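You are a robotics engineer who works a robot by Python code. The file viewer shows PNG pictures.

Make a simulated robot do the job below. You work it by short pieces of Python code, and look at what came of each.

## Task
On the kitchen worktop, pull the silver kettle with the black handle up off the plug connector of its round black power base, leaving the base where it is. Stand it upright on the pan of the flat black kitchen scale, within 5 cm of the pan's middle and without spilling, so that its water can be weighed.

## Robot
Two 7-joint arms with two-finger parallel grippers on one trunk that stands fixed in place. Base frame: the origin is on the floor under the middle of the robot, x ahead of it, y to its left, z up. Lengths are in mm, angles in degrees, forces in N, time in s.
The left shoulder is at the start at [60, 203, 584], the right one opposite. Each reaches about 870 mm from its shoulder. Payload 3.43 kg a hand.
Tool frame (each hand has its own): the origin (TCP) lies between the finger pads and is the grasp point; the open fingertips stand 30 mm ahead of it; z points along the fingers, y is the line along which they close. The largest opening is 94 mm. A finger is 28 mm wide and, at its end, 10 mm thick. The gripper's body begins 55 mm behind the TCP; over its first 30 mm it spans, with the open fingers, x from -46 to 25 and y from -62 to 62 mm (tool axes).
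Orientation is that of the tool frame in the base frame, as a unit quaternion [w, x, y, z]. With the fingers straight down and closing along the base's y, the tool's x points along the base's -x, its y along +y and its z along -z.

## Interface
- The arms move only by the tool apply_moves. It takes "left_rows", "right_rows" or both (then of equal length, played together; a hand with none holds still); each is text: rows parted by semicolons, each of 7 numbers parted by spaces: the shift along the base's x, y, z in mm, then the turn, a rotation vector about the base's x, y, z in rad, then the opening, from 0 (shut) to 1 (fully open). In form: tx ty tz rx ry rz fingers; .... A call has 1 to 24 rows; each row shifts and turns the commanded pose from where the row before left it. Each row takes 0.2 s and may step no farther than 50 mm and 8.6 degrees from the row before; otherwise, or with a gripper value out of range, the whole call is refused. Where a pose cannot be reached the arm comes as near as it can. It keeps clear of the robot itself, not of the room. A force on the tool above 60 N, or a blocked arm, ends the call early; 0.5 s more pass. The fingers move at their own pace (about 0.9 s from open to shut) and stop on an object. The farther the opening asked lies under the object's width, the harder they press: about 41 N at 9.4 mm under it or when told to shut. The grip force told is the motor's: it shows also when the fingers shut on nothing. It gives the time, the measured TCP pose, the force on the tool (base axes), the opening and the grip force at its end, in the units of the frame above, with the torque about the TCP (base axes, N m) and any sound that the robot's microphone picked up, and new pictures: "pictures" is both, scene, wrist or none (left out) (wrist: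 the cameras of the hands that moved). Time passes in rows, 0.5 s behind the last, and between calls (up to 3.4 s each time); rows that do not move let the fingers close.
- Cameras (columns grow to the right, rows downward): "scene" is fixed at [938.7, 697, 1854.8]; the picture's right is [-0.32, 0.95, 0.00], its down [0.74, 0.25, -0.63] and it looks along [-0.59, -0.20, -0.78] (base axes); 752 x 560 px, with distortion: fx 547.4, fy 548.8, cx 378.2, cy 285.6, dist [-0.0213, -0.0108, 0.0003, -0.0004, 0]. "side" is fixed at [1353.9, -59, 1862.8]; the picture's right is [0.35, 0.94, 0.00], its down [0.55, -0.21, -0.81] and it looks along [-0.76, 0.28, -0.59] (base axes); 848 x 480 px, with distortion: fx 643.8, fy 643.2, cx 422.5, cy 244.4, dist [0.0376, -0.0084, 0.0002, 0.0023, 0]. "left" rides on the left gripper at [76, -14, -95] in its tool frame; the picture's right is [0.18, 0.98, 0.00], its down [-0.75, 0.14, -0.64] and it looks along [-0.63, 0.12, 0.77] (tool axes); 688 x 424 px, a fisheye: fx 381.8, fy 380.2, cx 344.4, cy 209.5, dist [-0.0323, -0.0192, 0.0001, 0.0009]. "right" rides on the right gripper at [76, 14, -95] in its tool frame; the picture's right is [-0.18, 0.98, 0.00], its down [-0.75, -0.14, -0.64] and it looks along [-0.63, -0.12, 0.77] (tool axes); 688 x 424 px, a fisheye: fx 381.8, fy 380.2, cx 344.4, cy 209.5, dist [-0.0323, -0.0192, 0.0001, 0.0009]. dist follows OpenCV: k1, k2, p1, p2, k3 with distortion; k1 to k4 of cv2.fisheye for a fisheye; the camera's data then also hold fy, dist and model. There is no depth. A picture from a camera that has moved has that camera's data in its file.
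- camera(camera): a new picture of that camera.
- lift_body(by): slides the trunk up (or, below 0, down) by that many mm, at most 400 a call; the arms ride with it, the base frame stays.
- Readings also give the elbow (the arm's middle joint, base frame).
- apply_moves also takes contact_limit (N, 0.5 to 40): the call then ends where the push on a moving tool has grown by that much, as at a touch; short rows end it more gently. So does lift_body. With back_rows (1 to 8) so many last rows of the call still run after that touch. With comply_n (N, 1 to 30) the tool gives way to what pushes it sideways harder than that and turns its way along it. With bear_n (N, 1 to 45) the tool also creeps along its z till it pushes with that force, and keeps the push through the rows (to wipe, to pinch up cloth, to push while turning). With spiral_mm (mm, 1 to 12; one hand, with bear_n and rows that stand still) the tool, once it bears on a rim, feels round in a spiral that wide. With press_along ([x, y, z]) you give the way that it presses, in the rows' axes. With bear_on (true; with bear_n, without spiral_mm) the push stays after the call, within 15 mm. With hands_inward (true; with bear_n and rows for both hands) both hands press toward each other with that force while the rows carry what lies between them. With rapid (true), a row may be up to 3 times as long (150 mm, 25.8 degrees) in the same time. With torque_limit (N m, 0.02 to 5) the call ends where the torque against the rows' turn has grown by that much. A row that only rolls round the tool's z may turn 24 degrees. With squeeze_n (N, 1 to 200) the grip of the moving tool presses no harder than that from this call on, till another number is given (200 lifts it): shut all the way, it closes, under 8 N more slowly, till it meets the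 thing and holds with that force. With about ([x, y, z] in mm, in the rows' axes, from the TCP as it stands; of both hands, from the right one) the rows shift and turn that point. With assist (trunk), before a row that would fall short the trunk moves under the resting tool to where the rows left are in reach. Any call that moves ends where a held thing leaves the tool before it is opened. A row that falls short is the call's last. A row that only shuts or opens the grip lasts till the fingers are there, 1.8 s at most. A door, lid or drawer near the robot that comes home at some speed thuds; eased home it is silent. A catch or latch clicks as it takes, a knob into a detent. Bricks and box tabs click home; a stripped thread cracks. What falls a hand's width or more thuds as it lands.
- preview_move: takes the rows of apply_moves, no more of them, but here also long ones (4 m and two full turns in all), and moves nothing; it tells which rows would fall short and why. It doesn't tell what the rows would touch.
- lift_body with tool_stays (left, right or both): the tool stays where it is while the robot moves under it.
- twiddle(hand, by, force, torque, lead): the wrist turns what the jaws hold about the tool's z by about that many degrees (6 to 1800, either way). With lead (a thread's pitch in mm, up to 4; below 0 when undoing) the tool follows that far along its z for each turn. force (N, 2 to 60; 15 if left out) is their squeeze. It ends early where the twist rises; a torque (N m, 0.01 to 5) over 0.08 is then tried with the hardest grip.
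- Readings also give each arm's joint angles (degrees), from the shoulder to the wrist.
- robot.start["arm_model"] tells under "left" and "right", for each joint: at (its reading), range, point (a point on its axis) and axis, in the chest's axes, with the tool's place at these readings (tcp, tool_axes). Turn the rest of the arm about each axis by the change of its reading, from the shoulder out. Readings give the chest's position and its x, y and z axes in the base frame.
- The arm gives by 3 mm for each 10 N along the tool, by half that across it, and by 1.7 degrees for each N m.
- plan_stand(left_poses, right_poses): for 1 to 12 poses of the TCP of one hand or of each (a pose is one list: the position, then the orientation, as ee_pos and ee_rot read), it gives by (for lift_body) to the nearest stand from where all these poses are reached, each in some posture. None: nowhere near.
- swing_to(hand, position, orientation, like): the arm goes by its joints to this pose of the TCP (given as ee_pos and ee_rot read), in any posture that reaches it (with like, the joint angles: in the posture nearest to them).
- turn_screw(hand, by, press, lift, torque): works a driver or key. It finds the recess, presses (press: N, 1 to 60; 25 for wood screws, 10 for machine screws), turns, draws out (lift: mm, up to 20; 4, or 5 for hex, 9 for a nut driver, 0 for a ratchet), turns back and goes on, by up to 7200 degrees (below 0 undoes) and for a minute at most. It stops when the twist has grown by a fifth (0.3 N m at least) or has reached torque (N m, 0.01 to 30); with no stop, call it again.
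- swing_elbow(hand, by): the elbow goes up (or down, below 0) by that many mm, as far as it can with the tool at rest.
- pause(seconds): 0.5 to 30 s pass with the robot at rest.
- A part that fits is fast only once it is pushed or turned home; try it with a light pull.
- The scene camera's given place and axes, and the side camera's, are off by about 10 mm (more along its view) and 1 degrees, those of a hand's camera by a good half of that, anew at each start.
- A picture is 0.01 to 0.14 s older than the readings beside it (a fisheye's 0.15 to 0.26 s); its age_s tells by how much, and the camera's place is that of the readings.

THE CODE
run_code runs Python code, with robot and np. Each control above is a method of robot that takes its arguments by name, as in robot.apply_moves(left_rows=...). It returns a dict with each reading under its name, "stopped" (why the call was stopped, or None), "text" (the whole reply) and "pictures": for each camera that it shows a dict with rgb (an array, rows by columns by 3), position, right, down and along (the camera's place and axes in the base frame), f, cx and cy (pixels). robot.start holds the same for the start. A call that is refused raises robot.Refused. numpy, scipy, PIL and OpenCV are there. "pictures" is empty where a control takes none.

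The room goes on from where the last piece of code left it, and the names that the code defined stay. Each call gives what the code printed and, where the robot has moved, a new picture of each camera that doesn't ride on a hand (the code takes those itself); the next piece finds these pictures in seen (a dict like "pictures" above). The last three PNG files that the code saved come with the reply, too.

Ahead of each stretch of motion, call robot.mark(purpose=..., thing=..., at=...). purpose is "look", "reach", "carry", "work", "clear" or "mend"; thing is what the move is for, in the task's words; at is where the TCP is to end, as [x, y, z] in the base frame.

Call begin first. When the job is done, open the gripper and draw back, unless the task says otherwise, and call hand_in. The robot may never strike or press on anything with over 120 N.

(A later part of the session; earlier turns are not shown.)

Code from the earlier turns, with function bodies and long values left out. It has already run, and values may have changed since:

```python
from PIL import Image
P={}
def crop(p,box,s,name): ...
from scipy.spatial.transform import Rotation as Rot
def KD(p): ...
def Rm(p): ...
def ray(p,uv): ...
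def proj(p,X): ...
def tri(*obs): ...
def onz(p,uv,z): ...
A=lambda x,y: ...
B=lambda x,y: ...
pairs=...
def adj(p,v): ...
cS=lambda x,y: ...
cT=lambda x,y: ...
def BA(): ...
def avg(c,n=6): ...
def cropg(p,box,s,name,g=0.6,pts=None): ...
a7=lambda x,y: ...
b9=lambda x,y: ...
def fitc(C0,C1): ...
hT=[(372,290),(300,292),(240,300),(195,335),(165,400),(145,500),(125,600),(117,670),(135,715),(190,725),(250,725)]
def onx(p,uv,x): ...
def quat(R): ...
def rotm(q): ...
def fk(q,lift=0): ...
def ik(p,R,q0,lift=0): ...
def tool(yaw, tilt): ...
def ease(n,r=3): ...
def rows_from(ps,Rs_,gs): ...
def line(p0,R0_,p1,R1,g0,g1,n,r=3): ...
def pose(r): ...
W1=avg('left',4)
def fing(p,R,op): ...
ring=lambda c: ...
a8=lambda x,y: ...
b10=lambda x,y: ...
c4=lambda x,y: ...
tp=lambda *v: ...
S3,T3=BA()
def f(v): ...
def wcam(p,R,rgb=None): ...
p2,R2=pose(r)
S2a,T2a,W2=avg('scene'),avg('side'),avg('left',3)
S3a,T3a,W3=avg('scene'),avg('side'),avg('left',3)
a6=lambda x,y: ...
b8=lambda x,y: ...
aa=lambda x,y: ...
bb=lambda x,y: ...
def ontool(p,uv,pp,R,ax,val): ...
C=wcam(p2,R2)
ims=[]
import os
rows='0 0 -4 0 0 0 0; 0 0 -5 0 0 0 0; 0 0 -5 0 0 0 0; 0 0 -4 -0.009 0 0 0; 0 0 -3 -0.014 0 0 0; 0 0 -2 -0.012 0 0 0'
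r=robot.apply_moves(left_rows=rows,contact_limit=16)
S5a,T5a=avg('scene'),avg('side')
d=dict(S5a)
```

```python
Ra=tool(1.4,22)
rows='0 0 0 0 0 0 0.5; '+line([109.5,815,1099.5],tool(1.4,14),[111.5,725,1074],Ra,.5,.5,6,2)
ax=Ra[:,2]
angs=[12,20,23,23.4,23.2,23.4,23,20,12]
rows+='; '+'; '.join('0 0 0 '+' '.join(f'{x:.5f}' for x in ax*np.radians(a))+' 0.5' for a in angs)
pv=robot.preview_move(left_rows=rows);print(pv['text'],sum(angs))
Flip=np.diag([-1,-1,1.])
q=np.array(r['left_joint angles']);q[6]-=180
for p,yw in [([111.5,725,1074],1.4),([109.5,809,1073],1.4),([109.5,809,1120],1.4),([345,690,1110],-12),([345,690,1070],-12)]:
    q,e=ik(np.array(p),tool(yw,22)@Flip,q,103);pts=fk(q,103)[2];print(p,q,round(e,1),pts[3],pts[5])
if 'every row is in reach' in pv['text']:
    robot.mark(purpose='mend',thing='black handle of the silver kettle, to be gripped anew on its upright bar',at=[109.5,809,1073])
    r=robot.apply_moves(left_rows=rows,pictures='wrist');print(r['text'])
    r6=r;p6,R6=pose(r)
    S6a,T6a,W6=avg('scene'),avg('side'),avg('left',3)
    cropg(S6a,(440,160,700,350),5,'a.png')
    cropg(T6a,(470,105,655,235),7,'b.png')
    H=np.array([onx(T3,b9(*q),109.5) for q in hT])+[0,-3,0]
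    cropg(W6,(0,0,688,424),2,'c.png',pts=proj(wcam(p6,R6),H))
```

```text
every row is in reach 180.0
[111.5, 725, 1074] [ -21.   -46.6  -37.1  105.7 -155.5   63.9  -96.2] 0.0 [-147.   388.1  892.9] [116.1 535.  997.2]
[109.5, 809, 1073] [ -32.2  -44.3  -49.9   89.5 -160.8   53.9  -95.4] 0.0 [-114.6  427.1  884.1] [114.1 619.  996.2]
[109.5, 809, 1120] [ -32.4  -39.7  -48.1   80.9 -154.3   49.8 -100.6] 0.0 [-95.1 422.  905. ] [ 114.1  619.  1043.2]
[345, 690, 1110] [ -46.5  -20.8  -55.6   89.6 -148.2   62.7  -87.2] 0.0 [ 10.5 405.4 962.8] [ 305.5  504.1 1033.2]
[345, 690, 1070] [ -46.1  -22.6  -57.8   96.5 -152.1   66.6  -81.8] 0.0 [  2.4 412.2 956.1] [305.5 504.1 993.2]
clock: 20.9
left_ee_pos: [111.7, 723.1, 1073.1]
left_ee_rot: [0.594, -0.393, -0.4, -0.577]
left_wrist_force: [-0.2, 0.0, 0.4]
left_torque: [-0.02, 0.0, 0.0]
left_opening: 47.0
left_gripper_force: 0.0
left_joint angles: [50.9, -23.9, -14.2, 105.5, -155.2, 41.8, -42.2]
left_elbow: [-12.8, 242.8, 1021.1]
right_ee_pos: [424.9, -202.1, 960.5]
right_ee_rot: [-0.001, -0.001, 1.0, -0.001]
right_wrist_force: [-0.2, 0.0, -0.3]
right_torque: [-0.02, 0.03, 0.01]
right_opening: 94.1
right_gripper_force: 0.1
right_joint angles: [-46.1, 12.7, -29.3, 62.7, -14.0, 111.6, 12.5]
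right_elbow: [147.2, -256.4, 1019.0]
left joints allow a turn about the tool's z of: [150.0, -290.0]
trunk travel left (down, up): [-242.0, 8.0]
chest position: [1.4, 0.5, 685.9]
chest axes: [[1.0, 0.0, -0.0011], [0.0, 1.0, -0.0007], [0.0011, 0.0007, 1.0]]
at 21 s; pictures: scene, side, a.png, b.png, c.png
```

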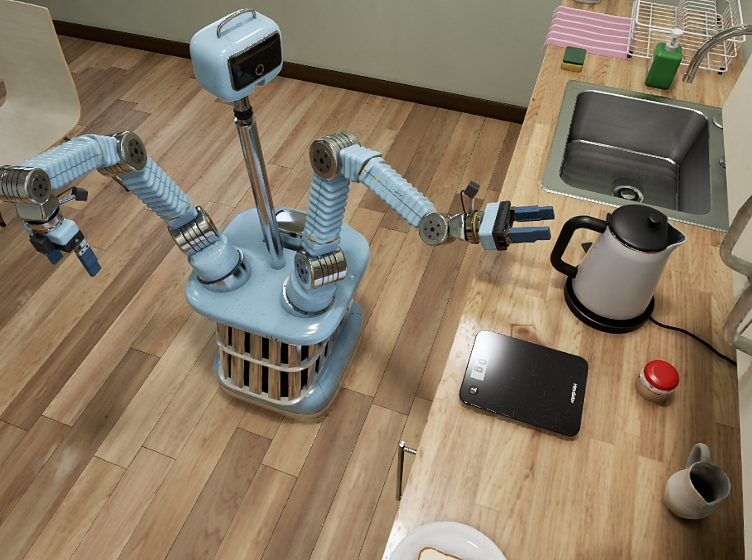

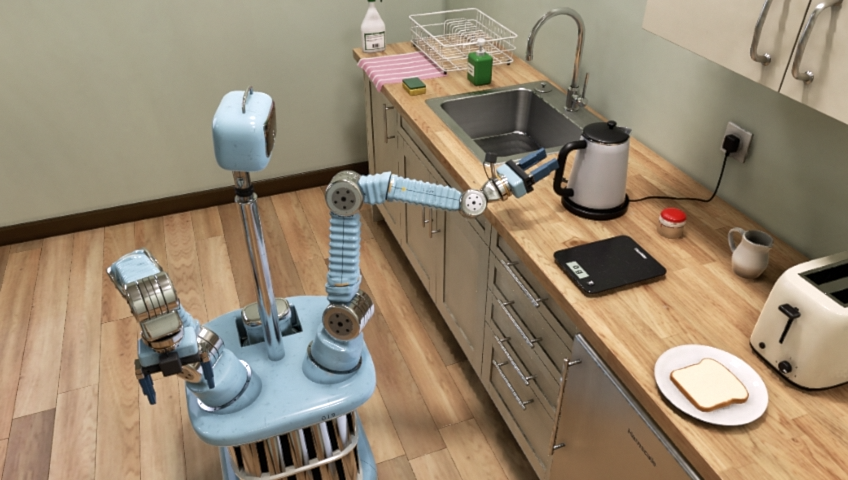

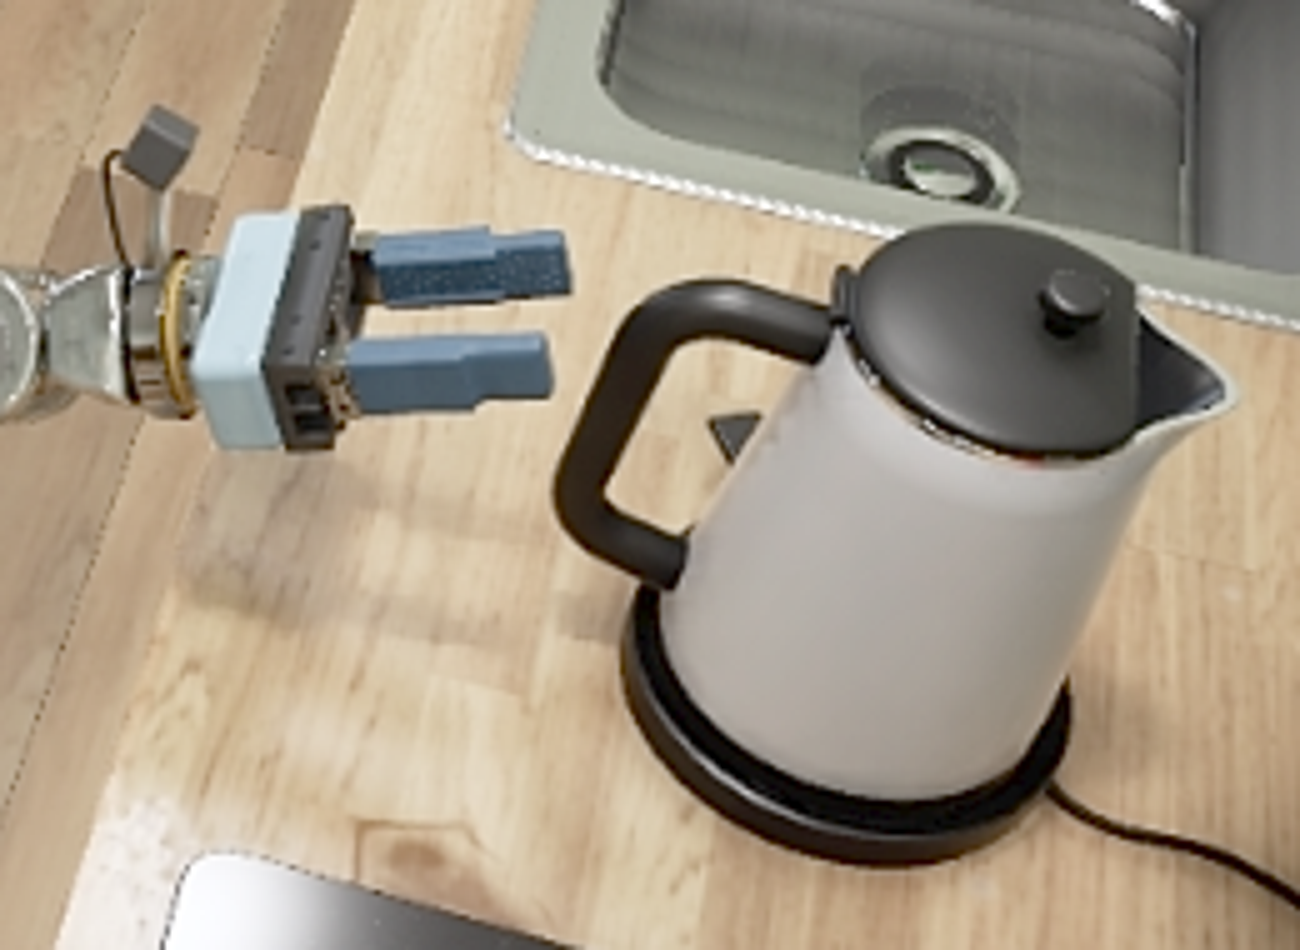

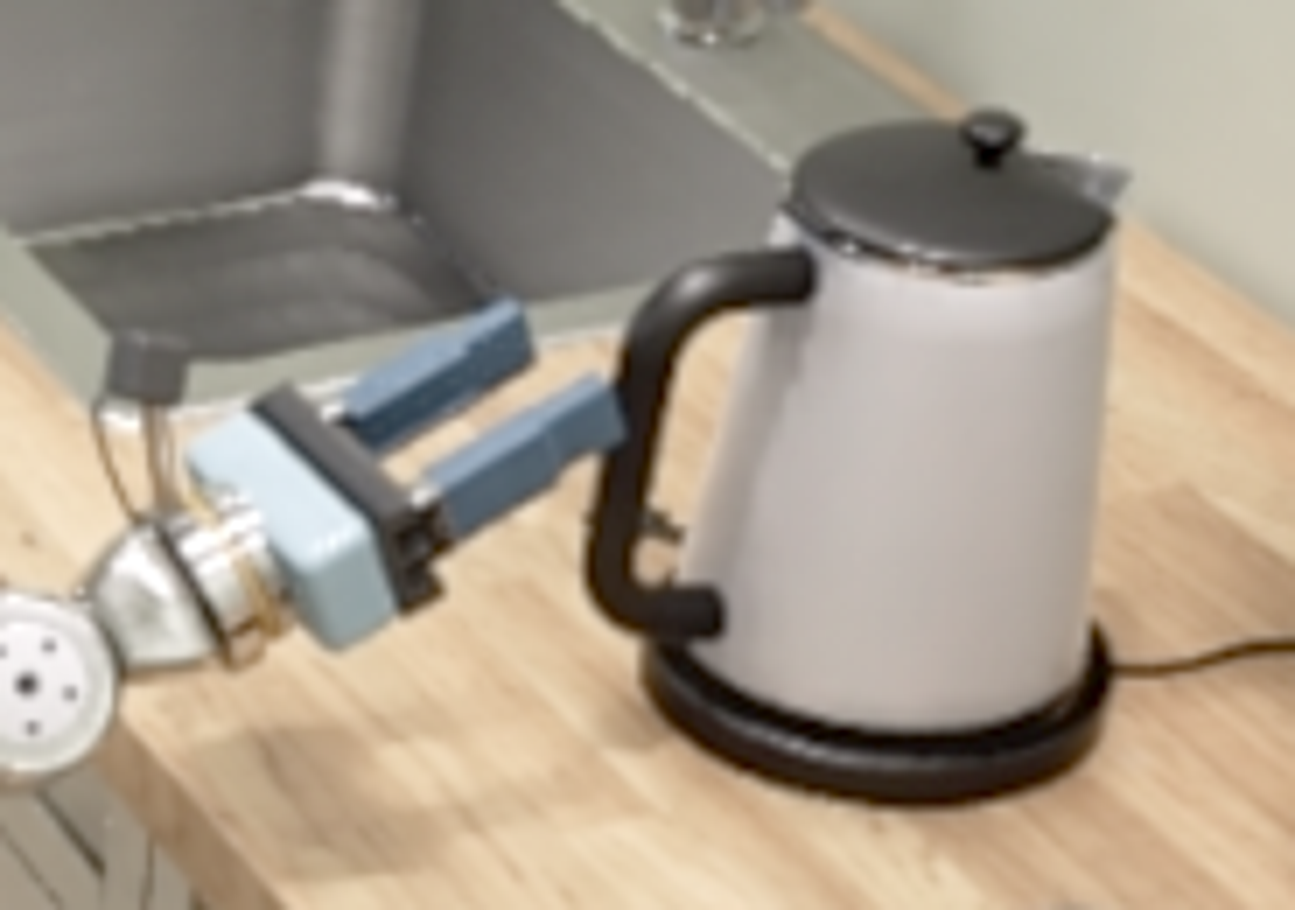

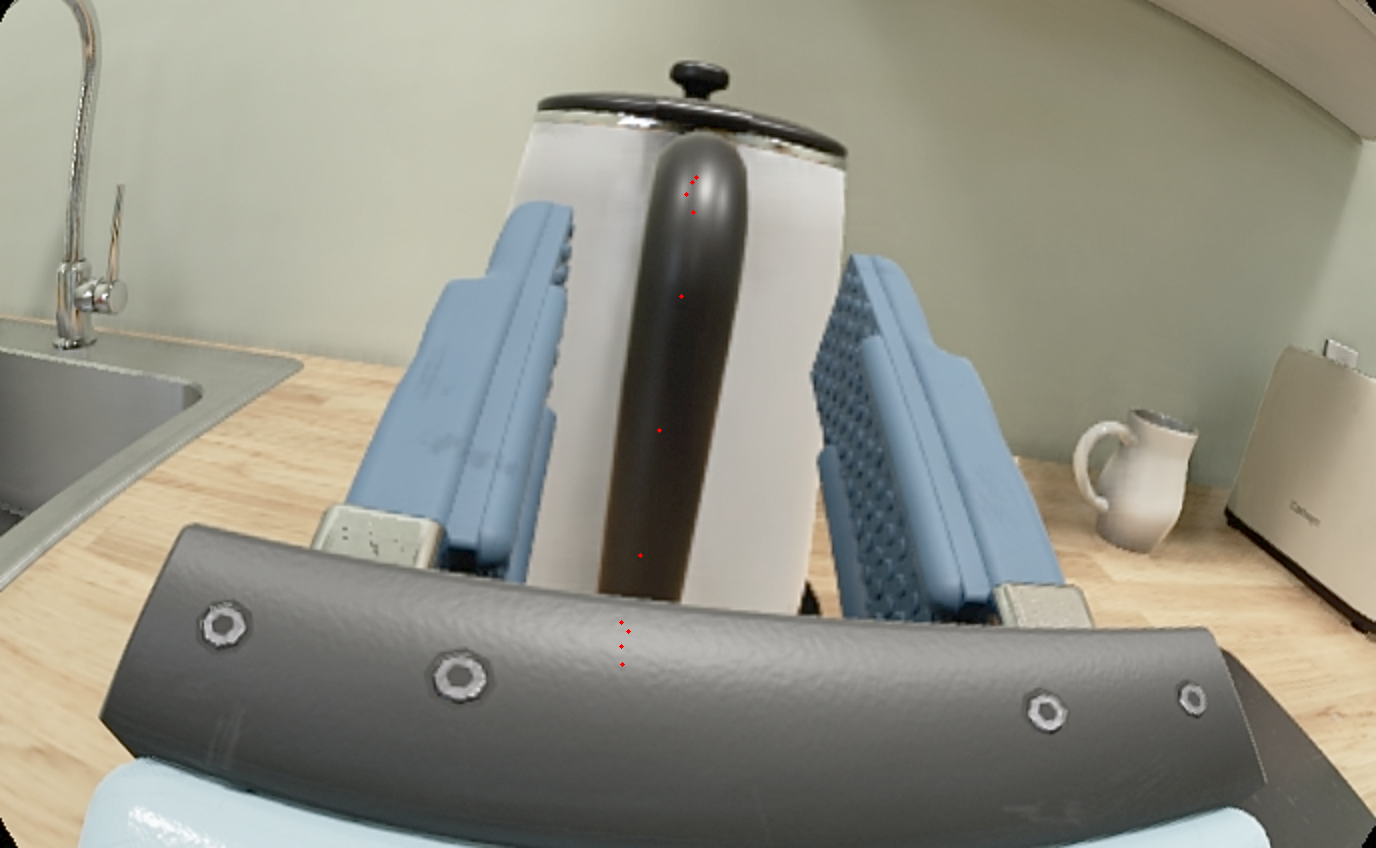

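```python
Rb=tool(1.6,22)@Flip
robot.mark(purpose='reach',thing='black handle of the silver kettle',at=[111.2,809,1073])
rows=line(p6,R6,[111.4,797,1073],Rb,.5,.45,6,2)
print(robot.preview_move(left_rows=rows+'; 0 13 0 0 0 0 0.45; 0 0 50 0.05 0 0 0; 235 -120 0 0 0 -0.25 0; 0 0 -55 0 0 0 0')['text'])
r=robot.apply_moves(left_rows=rows);print(r['stopped'],r['left_ee_pos'],r['left_wrist_force'])
pp,_=pose(r)
if not r['stopped']:
    r=robot.apply_moves(left_rows=line(pp,Rb,[111.2,810,1073],Rb,.45,.45,4,0),contact_limit=2.5)
print(r['stopped'],{k:v for k,v in r.items() if k.startswith('left') or 'sound' in k})
r7=r;p7,R7=pose(r)
S7a,T7a,W7=avg('scene'),avg('side'),avg('left',3)
cropg(S7a,(490,180,700,350),6,'a.png')
cropg(T7a,(515,105,655,235),8,'b.png')
cropg(W7,(0,0,688,424),2,'c.png')
```

```text
every row is in reach
None [111.3, 799.0, 1072.8] [-0.3, 0.3, -0.3]
stopped in row 4 (left hand): the force on the tool changed by as much as was asked; the commanded pose now lies on the row's line, as far along as the tool got {'left_ee_pos': [111.4, 809.9, 1074.1], 'left_ee_rot': [0.593, -0.39, -0.401, -0.579], 'left_wrist_force': [0.2, -0.1, 0.7], 'left_torque': [-0.03, 0.03, 0.0], 'left_opening': 44.2, 'left_gripper_force': 0.0, 'left_joint angles': [48.7, -10.0, -24.4, 88.8, -160.4, 35.6, -31.3], 'left_elbow': [31.0, 311.9, 1013.1], "left joints allow a turn about the tool's z of": [150.0, -280.0]}
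at 24 s; pictures: scene, side, a.png, b.png, c.png
```

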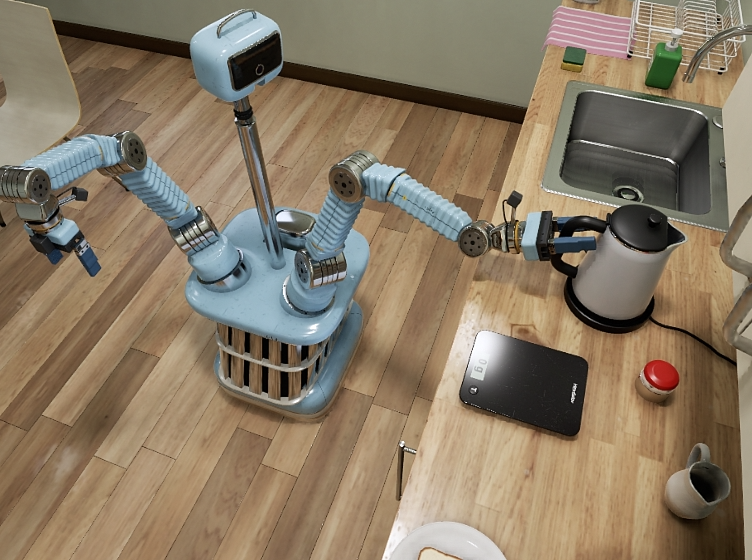

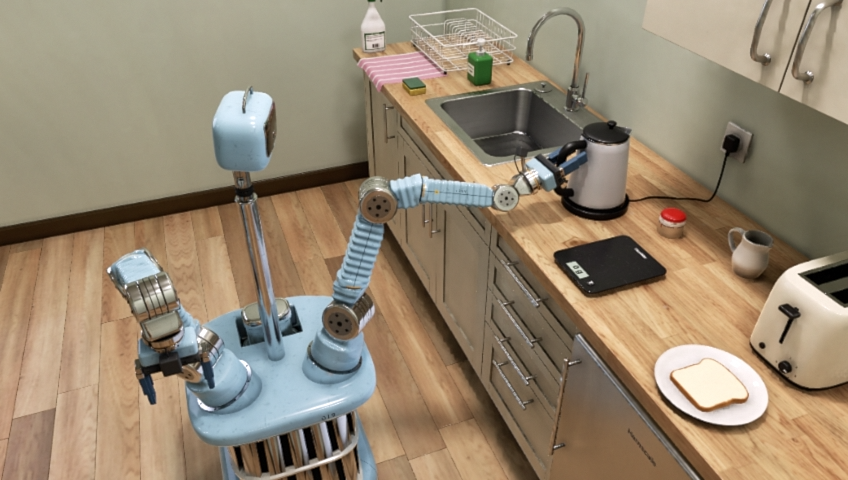

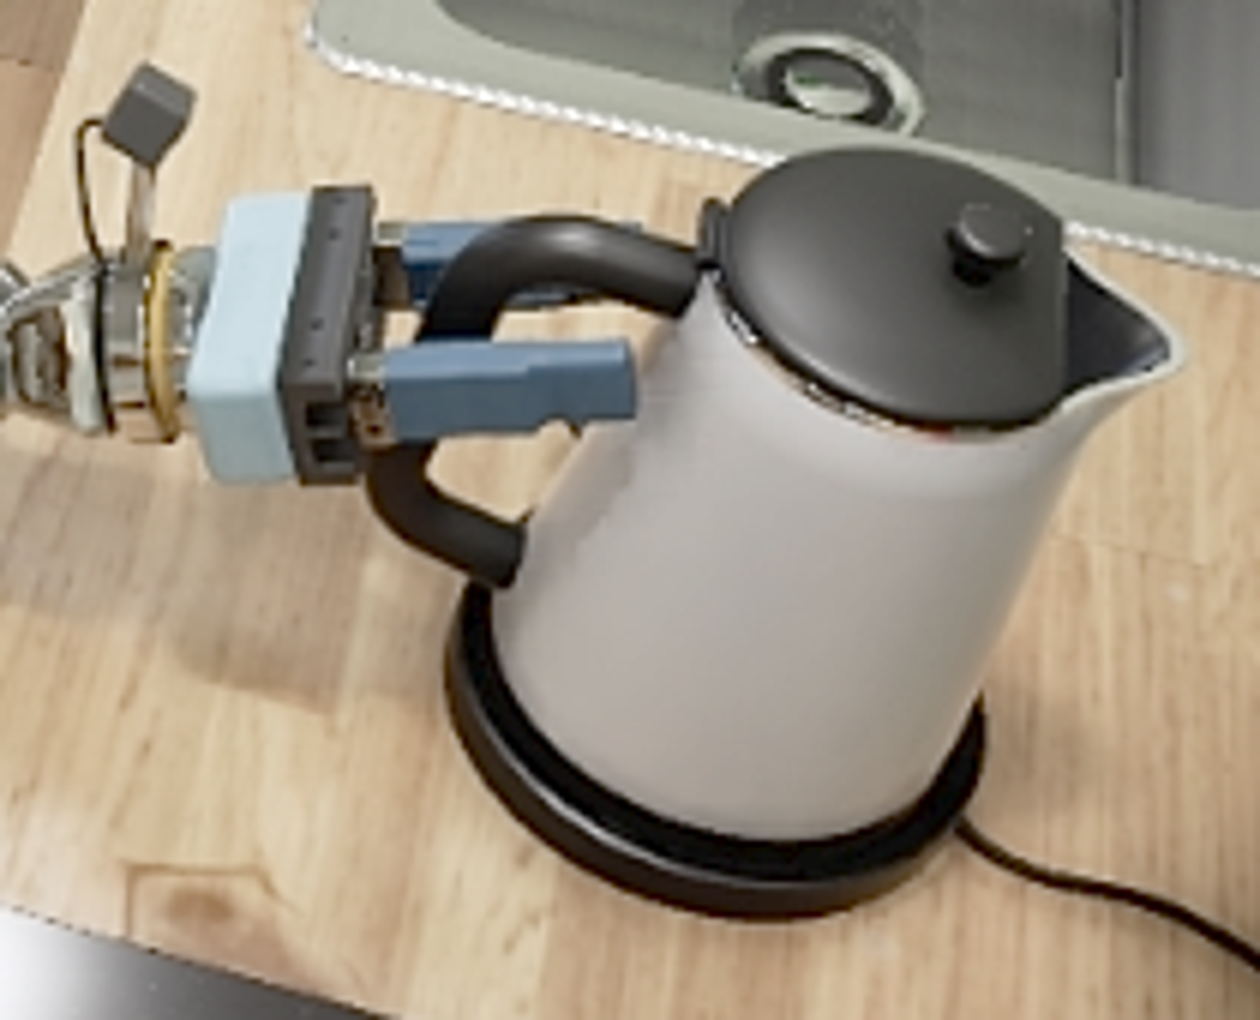

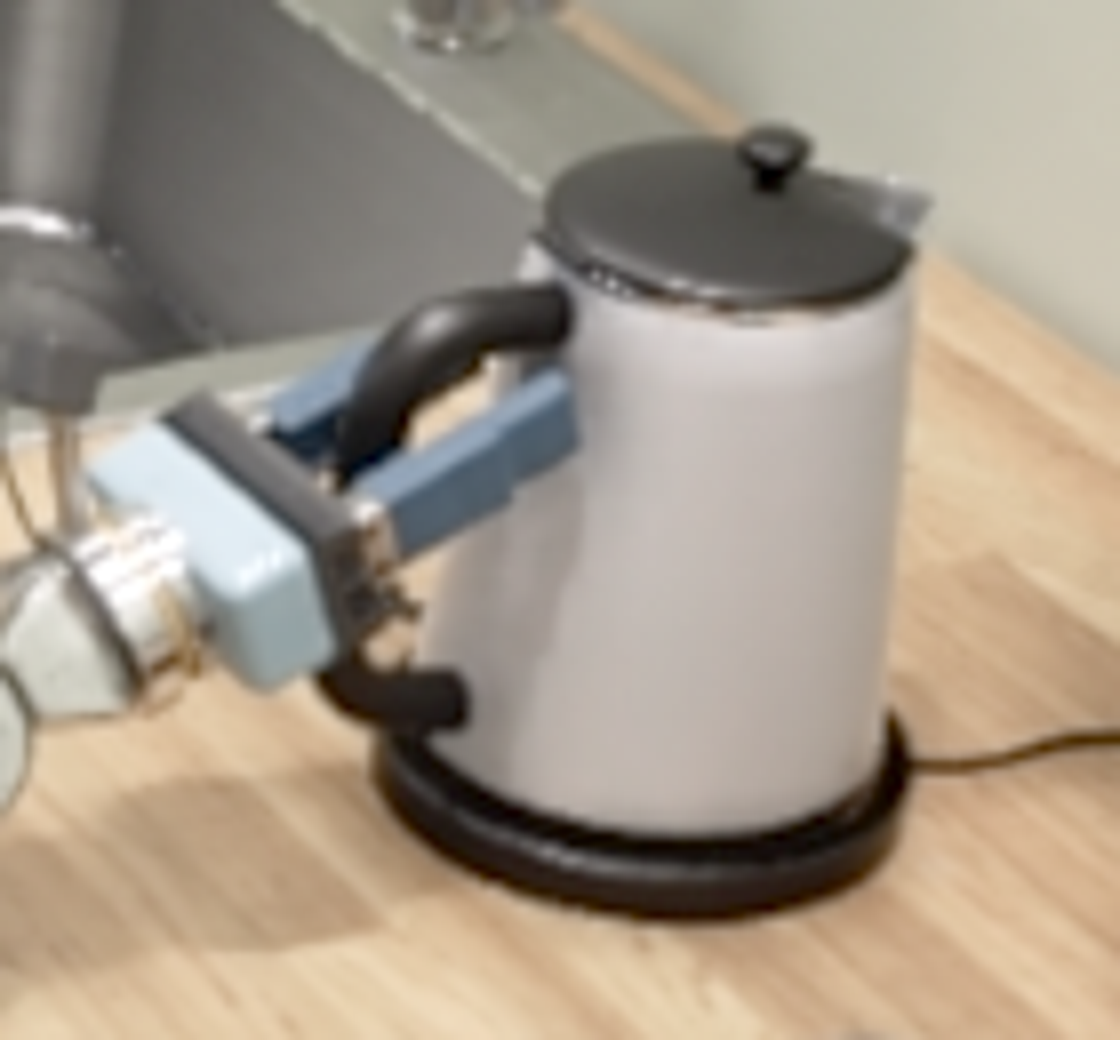

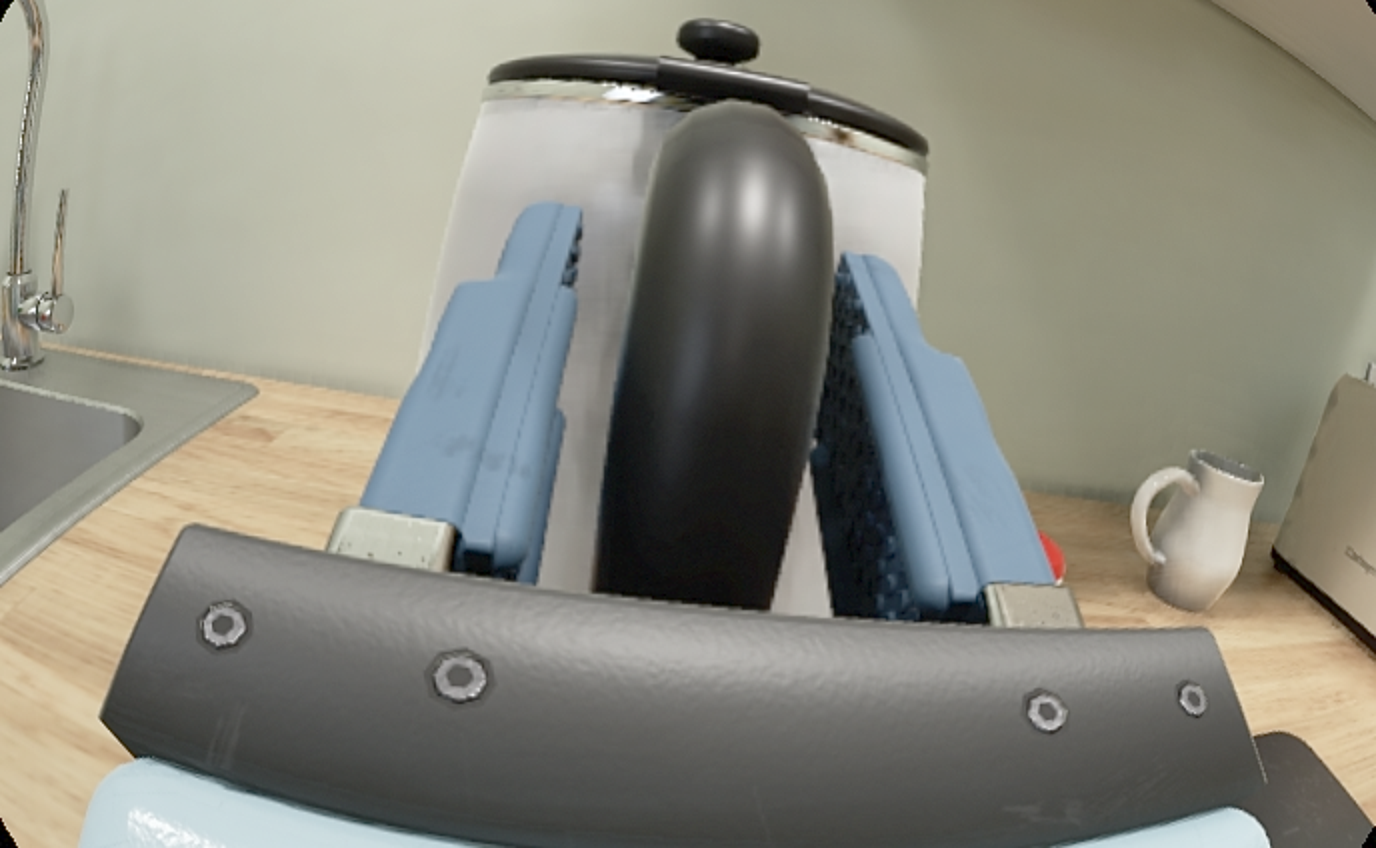

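```python
r=robot.apply_moves(left_rows='0 0 0 0 0 0 0')
print(r['stopped'],{k:v for k,v in r.items() if k.startswith('left') or 'sound' in k})
r8=r;p8,R8=pose(r);W8=robot.camera(camera='left')['pictures']['left']
if not r['stopped'] and 22<r['left_opening']<31:
    robot.mark(purpose='work',thing='silver kettle, pulled up off the plug connector of its power base',at=[111,810,1102])
    rows='0 0 2 0.016 0 0 0; 0 0 3 0.02 0 0 0; 0 0 5 0.016 0 0 0; 0 0 7 0 0 0 0; 0 0 8 0 0 0 0; 0 0 5 0 0 0 0'
    r=robot.apply_moves(left_rows=rows)
    print(r['stopped'],{k:v for k,v in r.items() if k.startswith('left') or 'sound' in k})
r9=r;p9,R9=pose(r)
S9a,T9a,W9=avg('scene',2),avg('side',2),avg('left',1)
cropg(S9a,(490,180,700,350),6,'a.png')
cropg(T9a,(515,105,655,235),8,'b.png')
Image.fromarray(np.vstack([W8['rgb'],W9['rgb']])).save('c.png')
print(np.degrees(Rot.from_matrix(R9@R8.T).as_rotvec()))
```

```text
None {'left_ee_pos': [110.9, 809.5, 1074.1], 'left_ee_rot': [0.593, -0.391, -0.401, -0.579], 'left_wrist_force': [-0.1, -1.8, -0.1], 'left_mean force': [-0.15, -0.77, -0.35], 'left_torque': [0.02, -0.02, 0.02], 'left_opening': 27.5, 'left_gripper_force': 40.8, 'left_joint angles': [48.7, -10.0, -24.4, 88.9, -160.4, 35.5, -31.3], 'left_elbow': [31.0, 311.9, 1013.1], "left joints allow a turn about the tool's z of": [150.0, -280.0]}
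None {'left_ee_pos': [109.3, 809.6, 1105.0], 'left_ee_rot': [0.602, -0.375, -0.388, -0.589], 'left_wrist_force': [-0.1, 0.4, -13.4], 'left_torque': [-1.2, -0.02, 0.0], 'left_opening': 27.5, 'left_gripper_force': 40.9, 'left_joint angles': [48.4, -9.6, -24.5, 84.3, -160.6, 34.3, -31.8], 'left_elbow': [29.8, 309.7, 1013.1], "left joints allow a turn about the tool's z of": [150.0, -280.0]}
[ 2.8 -0.2  0.1]
at 28 s; pictures: scene, side, a.png, b.png, c.png
```

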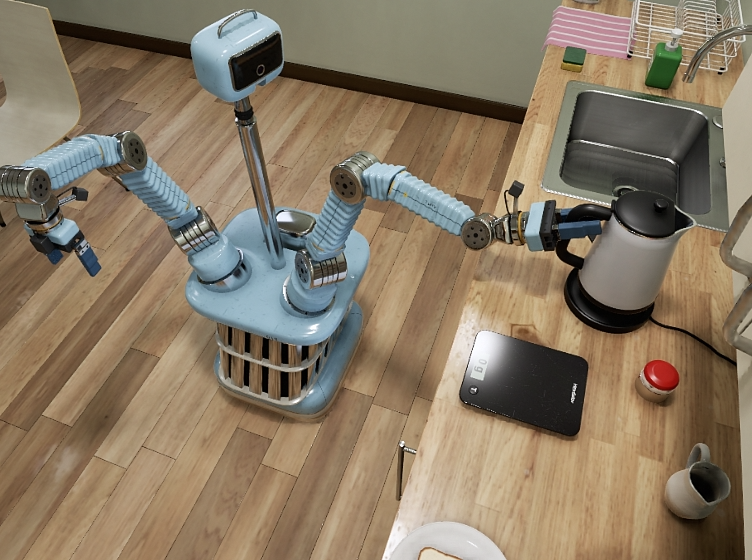

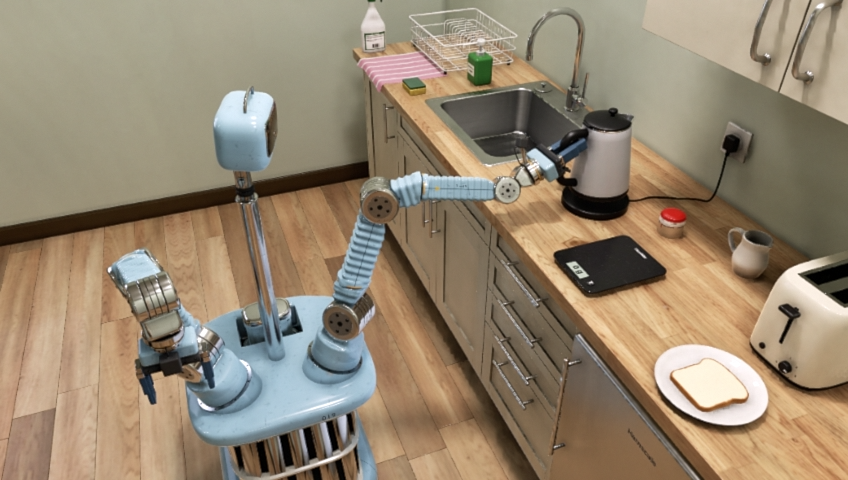

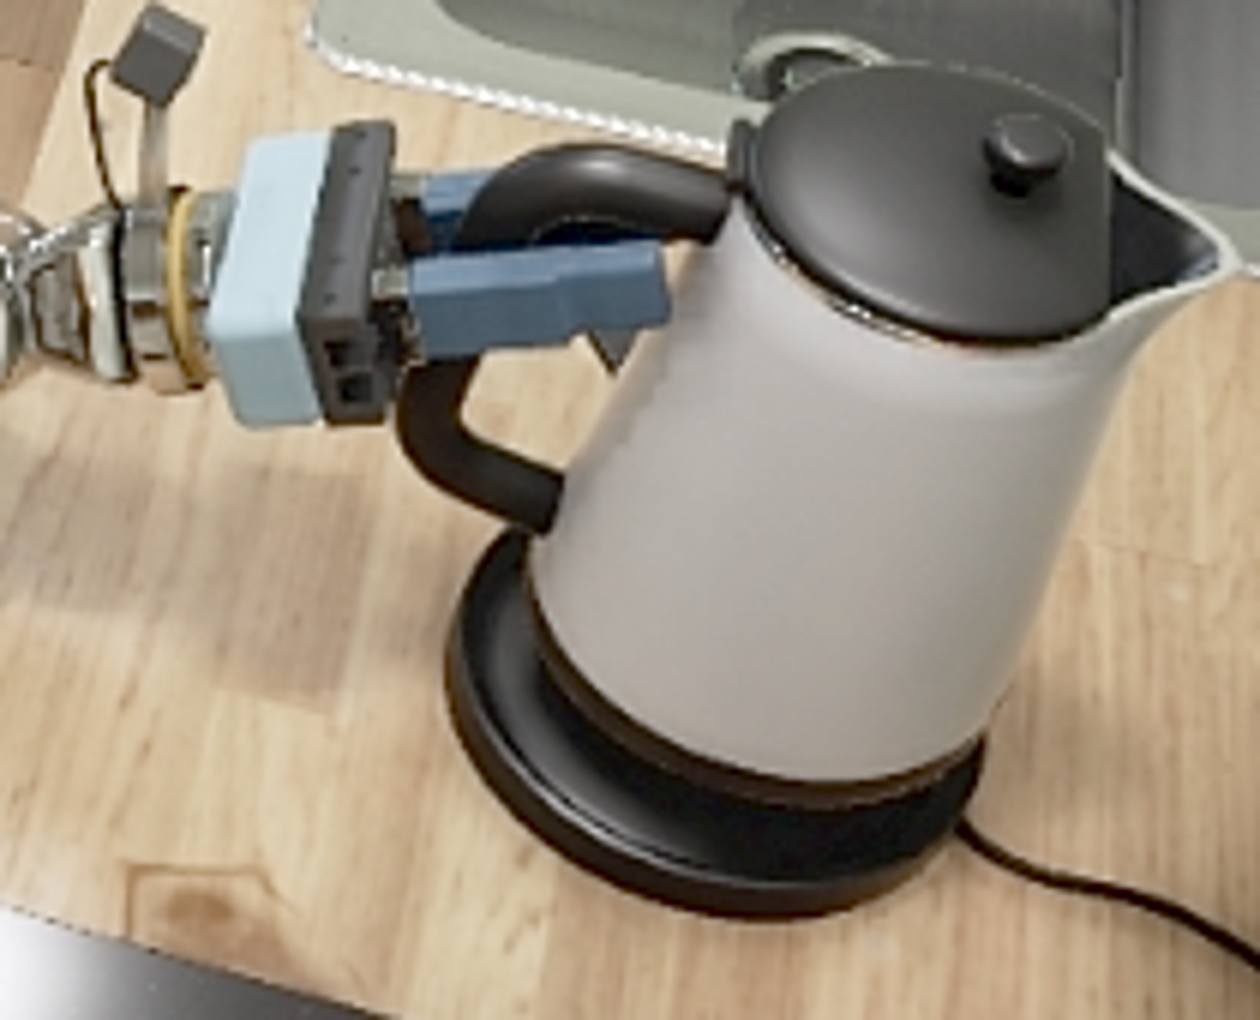

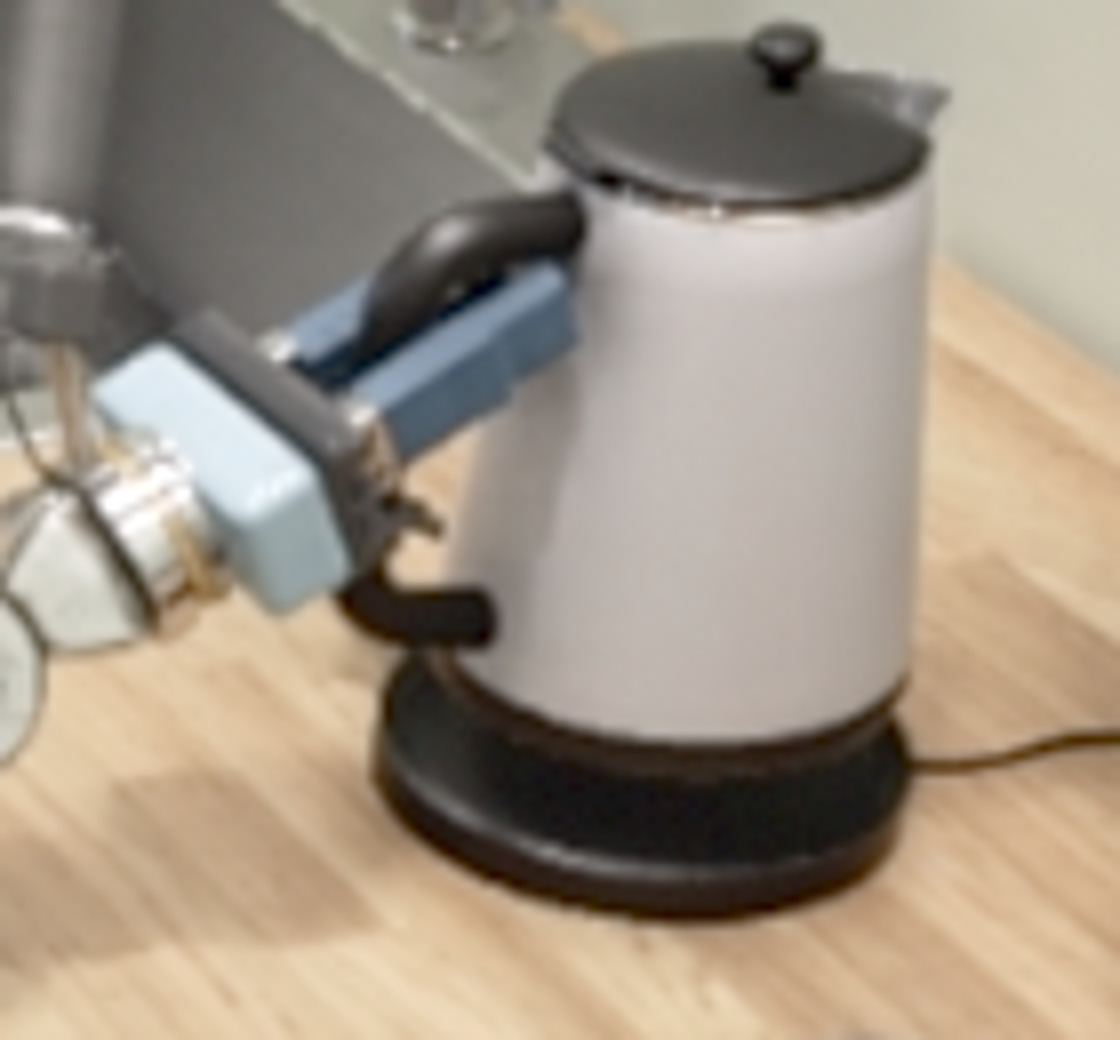

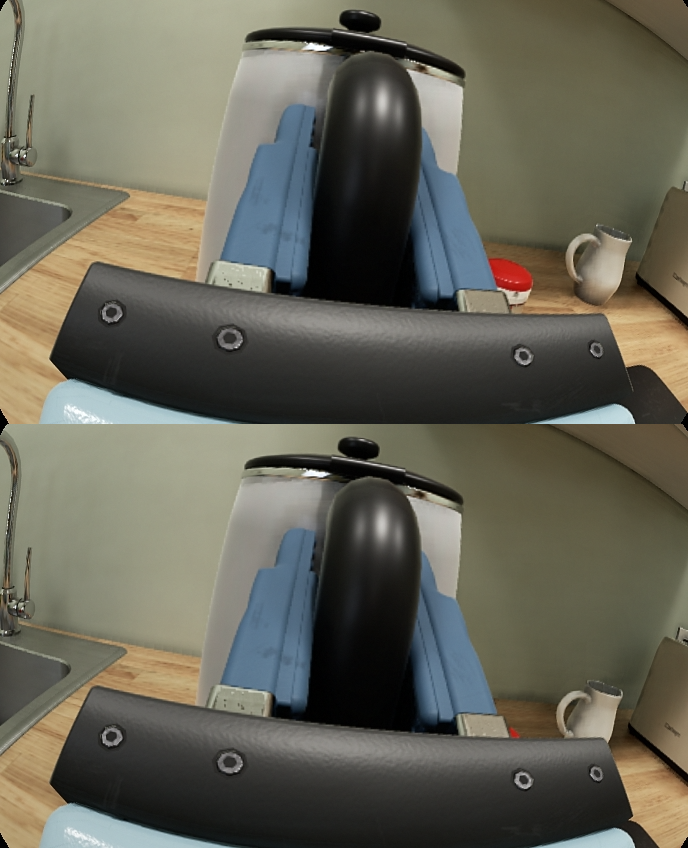

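```python
cor=np.array([onz(S3,A(*pairs[k][0]),920) for k in('sc1','sc2','sc3','sc4')]);cor2=np.array([onz(T3,B(*pairs[k][1]),920) for k in('sc1','sc2','sc3','sc4')])
print(cor.mean(0),cor2.mean(0))
Rlev=Rot.from_euler('x',-1.9,degrees=True).as_matrix()@R9
Rz=lambda a:Rot.from_euler('z',a,degrees=True).as_matrix()
dyaw=-16
tgt=np.array([364,791,0])-Rz(dyaw)@np.array([-3.5,101.5,0]);tgt[2]=1088
n=16;t=np.linspace(0,1,n+1);s=(1-np.cos(np.pi*t))/2
sm=lambda x:(lambda u:u*u*(3-2*u))(np.clip(x,0,1))
ps=[];Rr=[]
for ti,si in zip(t,s):
    p=p9+si*(tgt-p9);p[2]=p9[2]+8*sm(ti/.25)+(tgt[2]-p9[2]-8)*sm((ti-.55)/.45);ps.append(p)
    Rr.append(Rz(dyaw*si)@Rot.from_euler('x',-1.9*sm(ti/.4),degrees=True).as_matrix()@R9)
rows=rows_from(ps,Rr,[0]*(n+1))
pv=robot.preview_move(left_rows=rows+'; 0 0 -25 0 0 0 0');print(tgt,pv['text'])
if 'every row is in reach' in pv['text']:
    robot.mark(purpose='carry',thing='silver kettle, to the pan of the kitchen scale',at=[float(tgt[0]),float(tgt[1]),1072])
    r=robot.apply_moves(left_rows=rows)
    print(r['stopped'],{k:v for k,v in r.items() if k.startswith('left') or 'sound' in k})
    r10=r;p10,R10=pose(r)
    S10,T10,W10=avg('scene',2),avg('side',2),avg('left',1)
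    ctr=p10+R10@R8.T@np.array([-3.5,101.5,0])
    cropg(S10,(420,230,680,450),5,'a.png',pts=proj(S3,ring([364,791,920,78])))
    cropg(T10,(520,130,690,310),6,'b.png',pts=proj(T3,ring([364,791,920,78])))
    Image.fromarray(np.vstack([W9['rgb'],W10['rgb']])).save('c.png')
    print(np.degrees(Rot.from_matrix(Rz(-dyaw)@R10@R8.T).as_rotvec()))
```

```text
[366.2 781.  920. ] [366.2 779.7 920. ]
[ 339.4  692.5 1088. ] every row is in reach
None {'left_ee_pos': [340.6, 691.6, 1087.2], 'left_ee_rot': [-0.511, 0.437, 0.337, 0.659], 'left_wrist_force': [0.2, 0.1, -13.6], 'left_torque': [-1.13, 0.3, -0.01], 'left_opening': 27.5, 'left_gripper_force': 40.7, 'left_joint angles': [37.4, -9.8, 0.2, 95.0, -146.0, 48.6, -55.7], 'left_elbow': [43.3, 305.7, 1014.6], "left joints allow a turn about the tool's z of": [120.0, -230.0]}
[1.1 0.2 0.1]
at 31 s; pictures: scene, side, a.png, b.png, c.png
```

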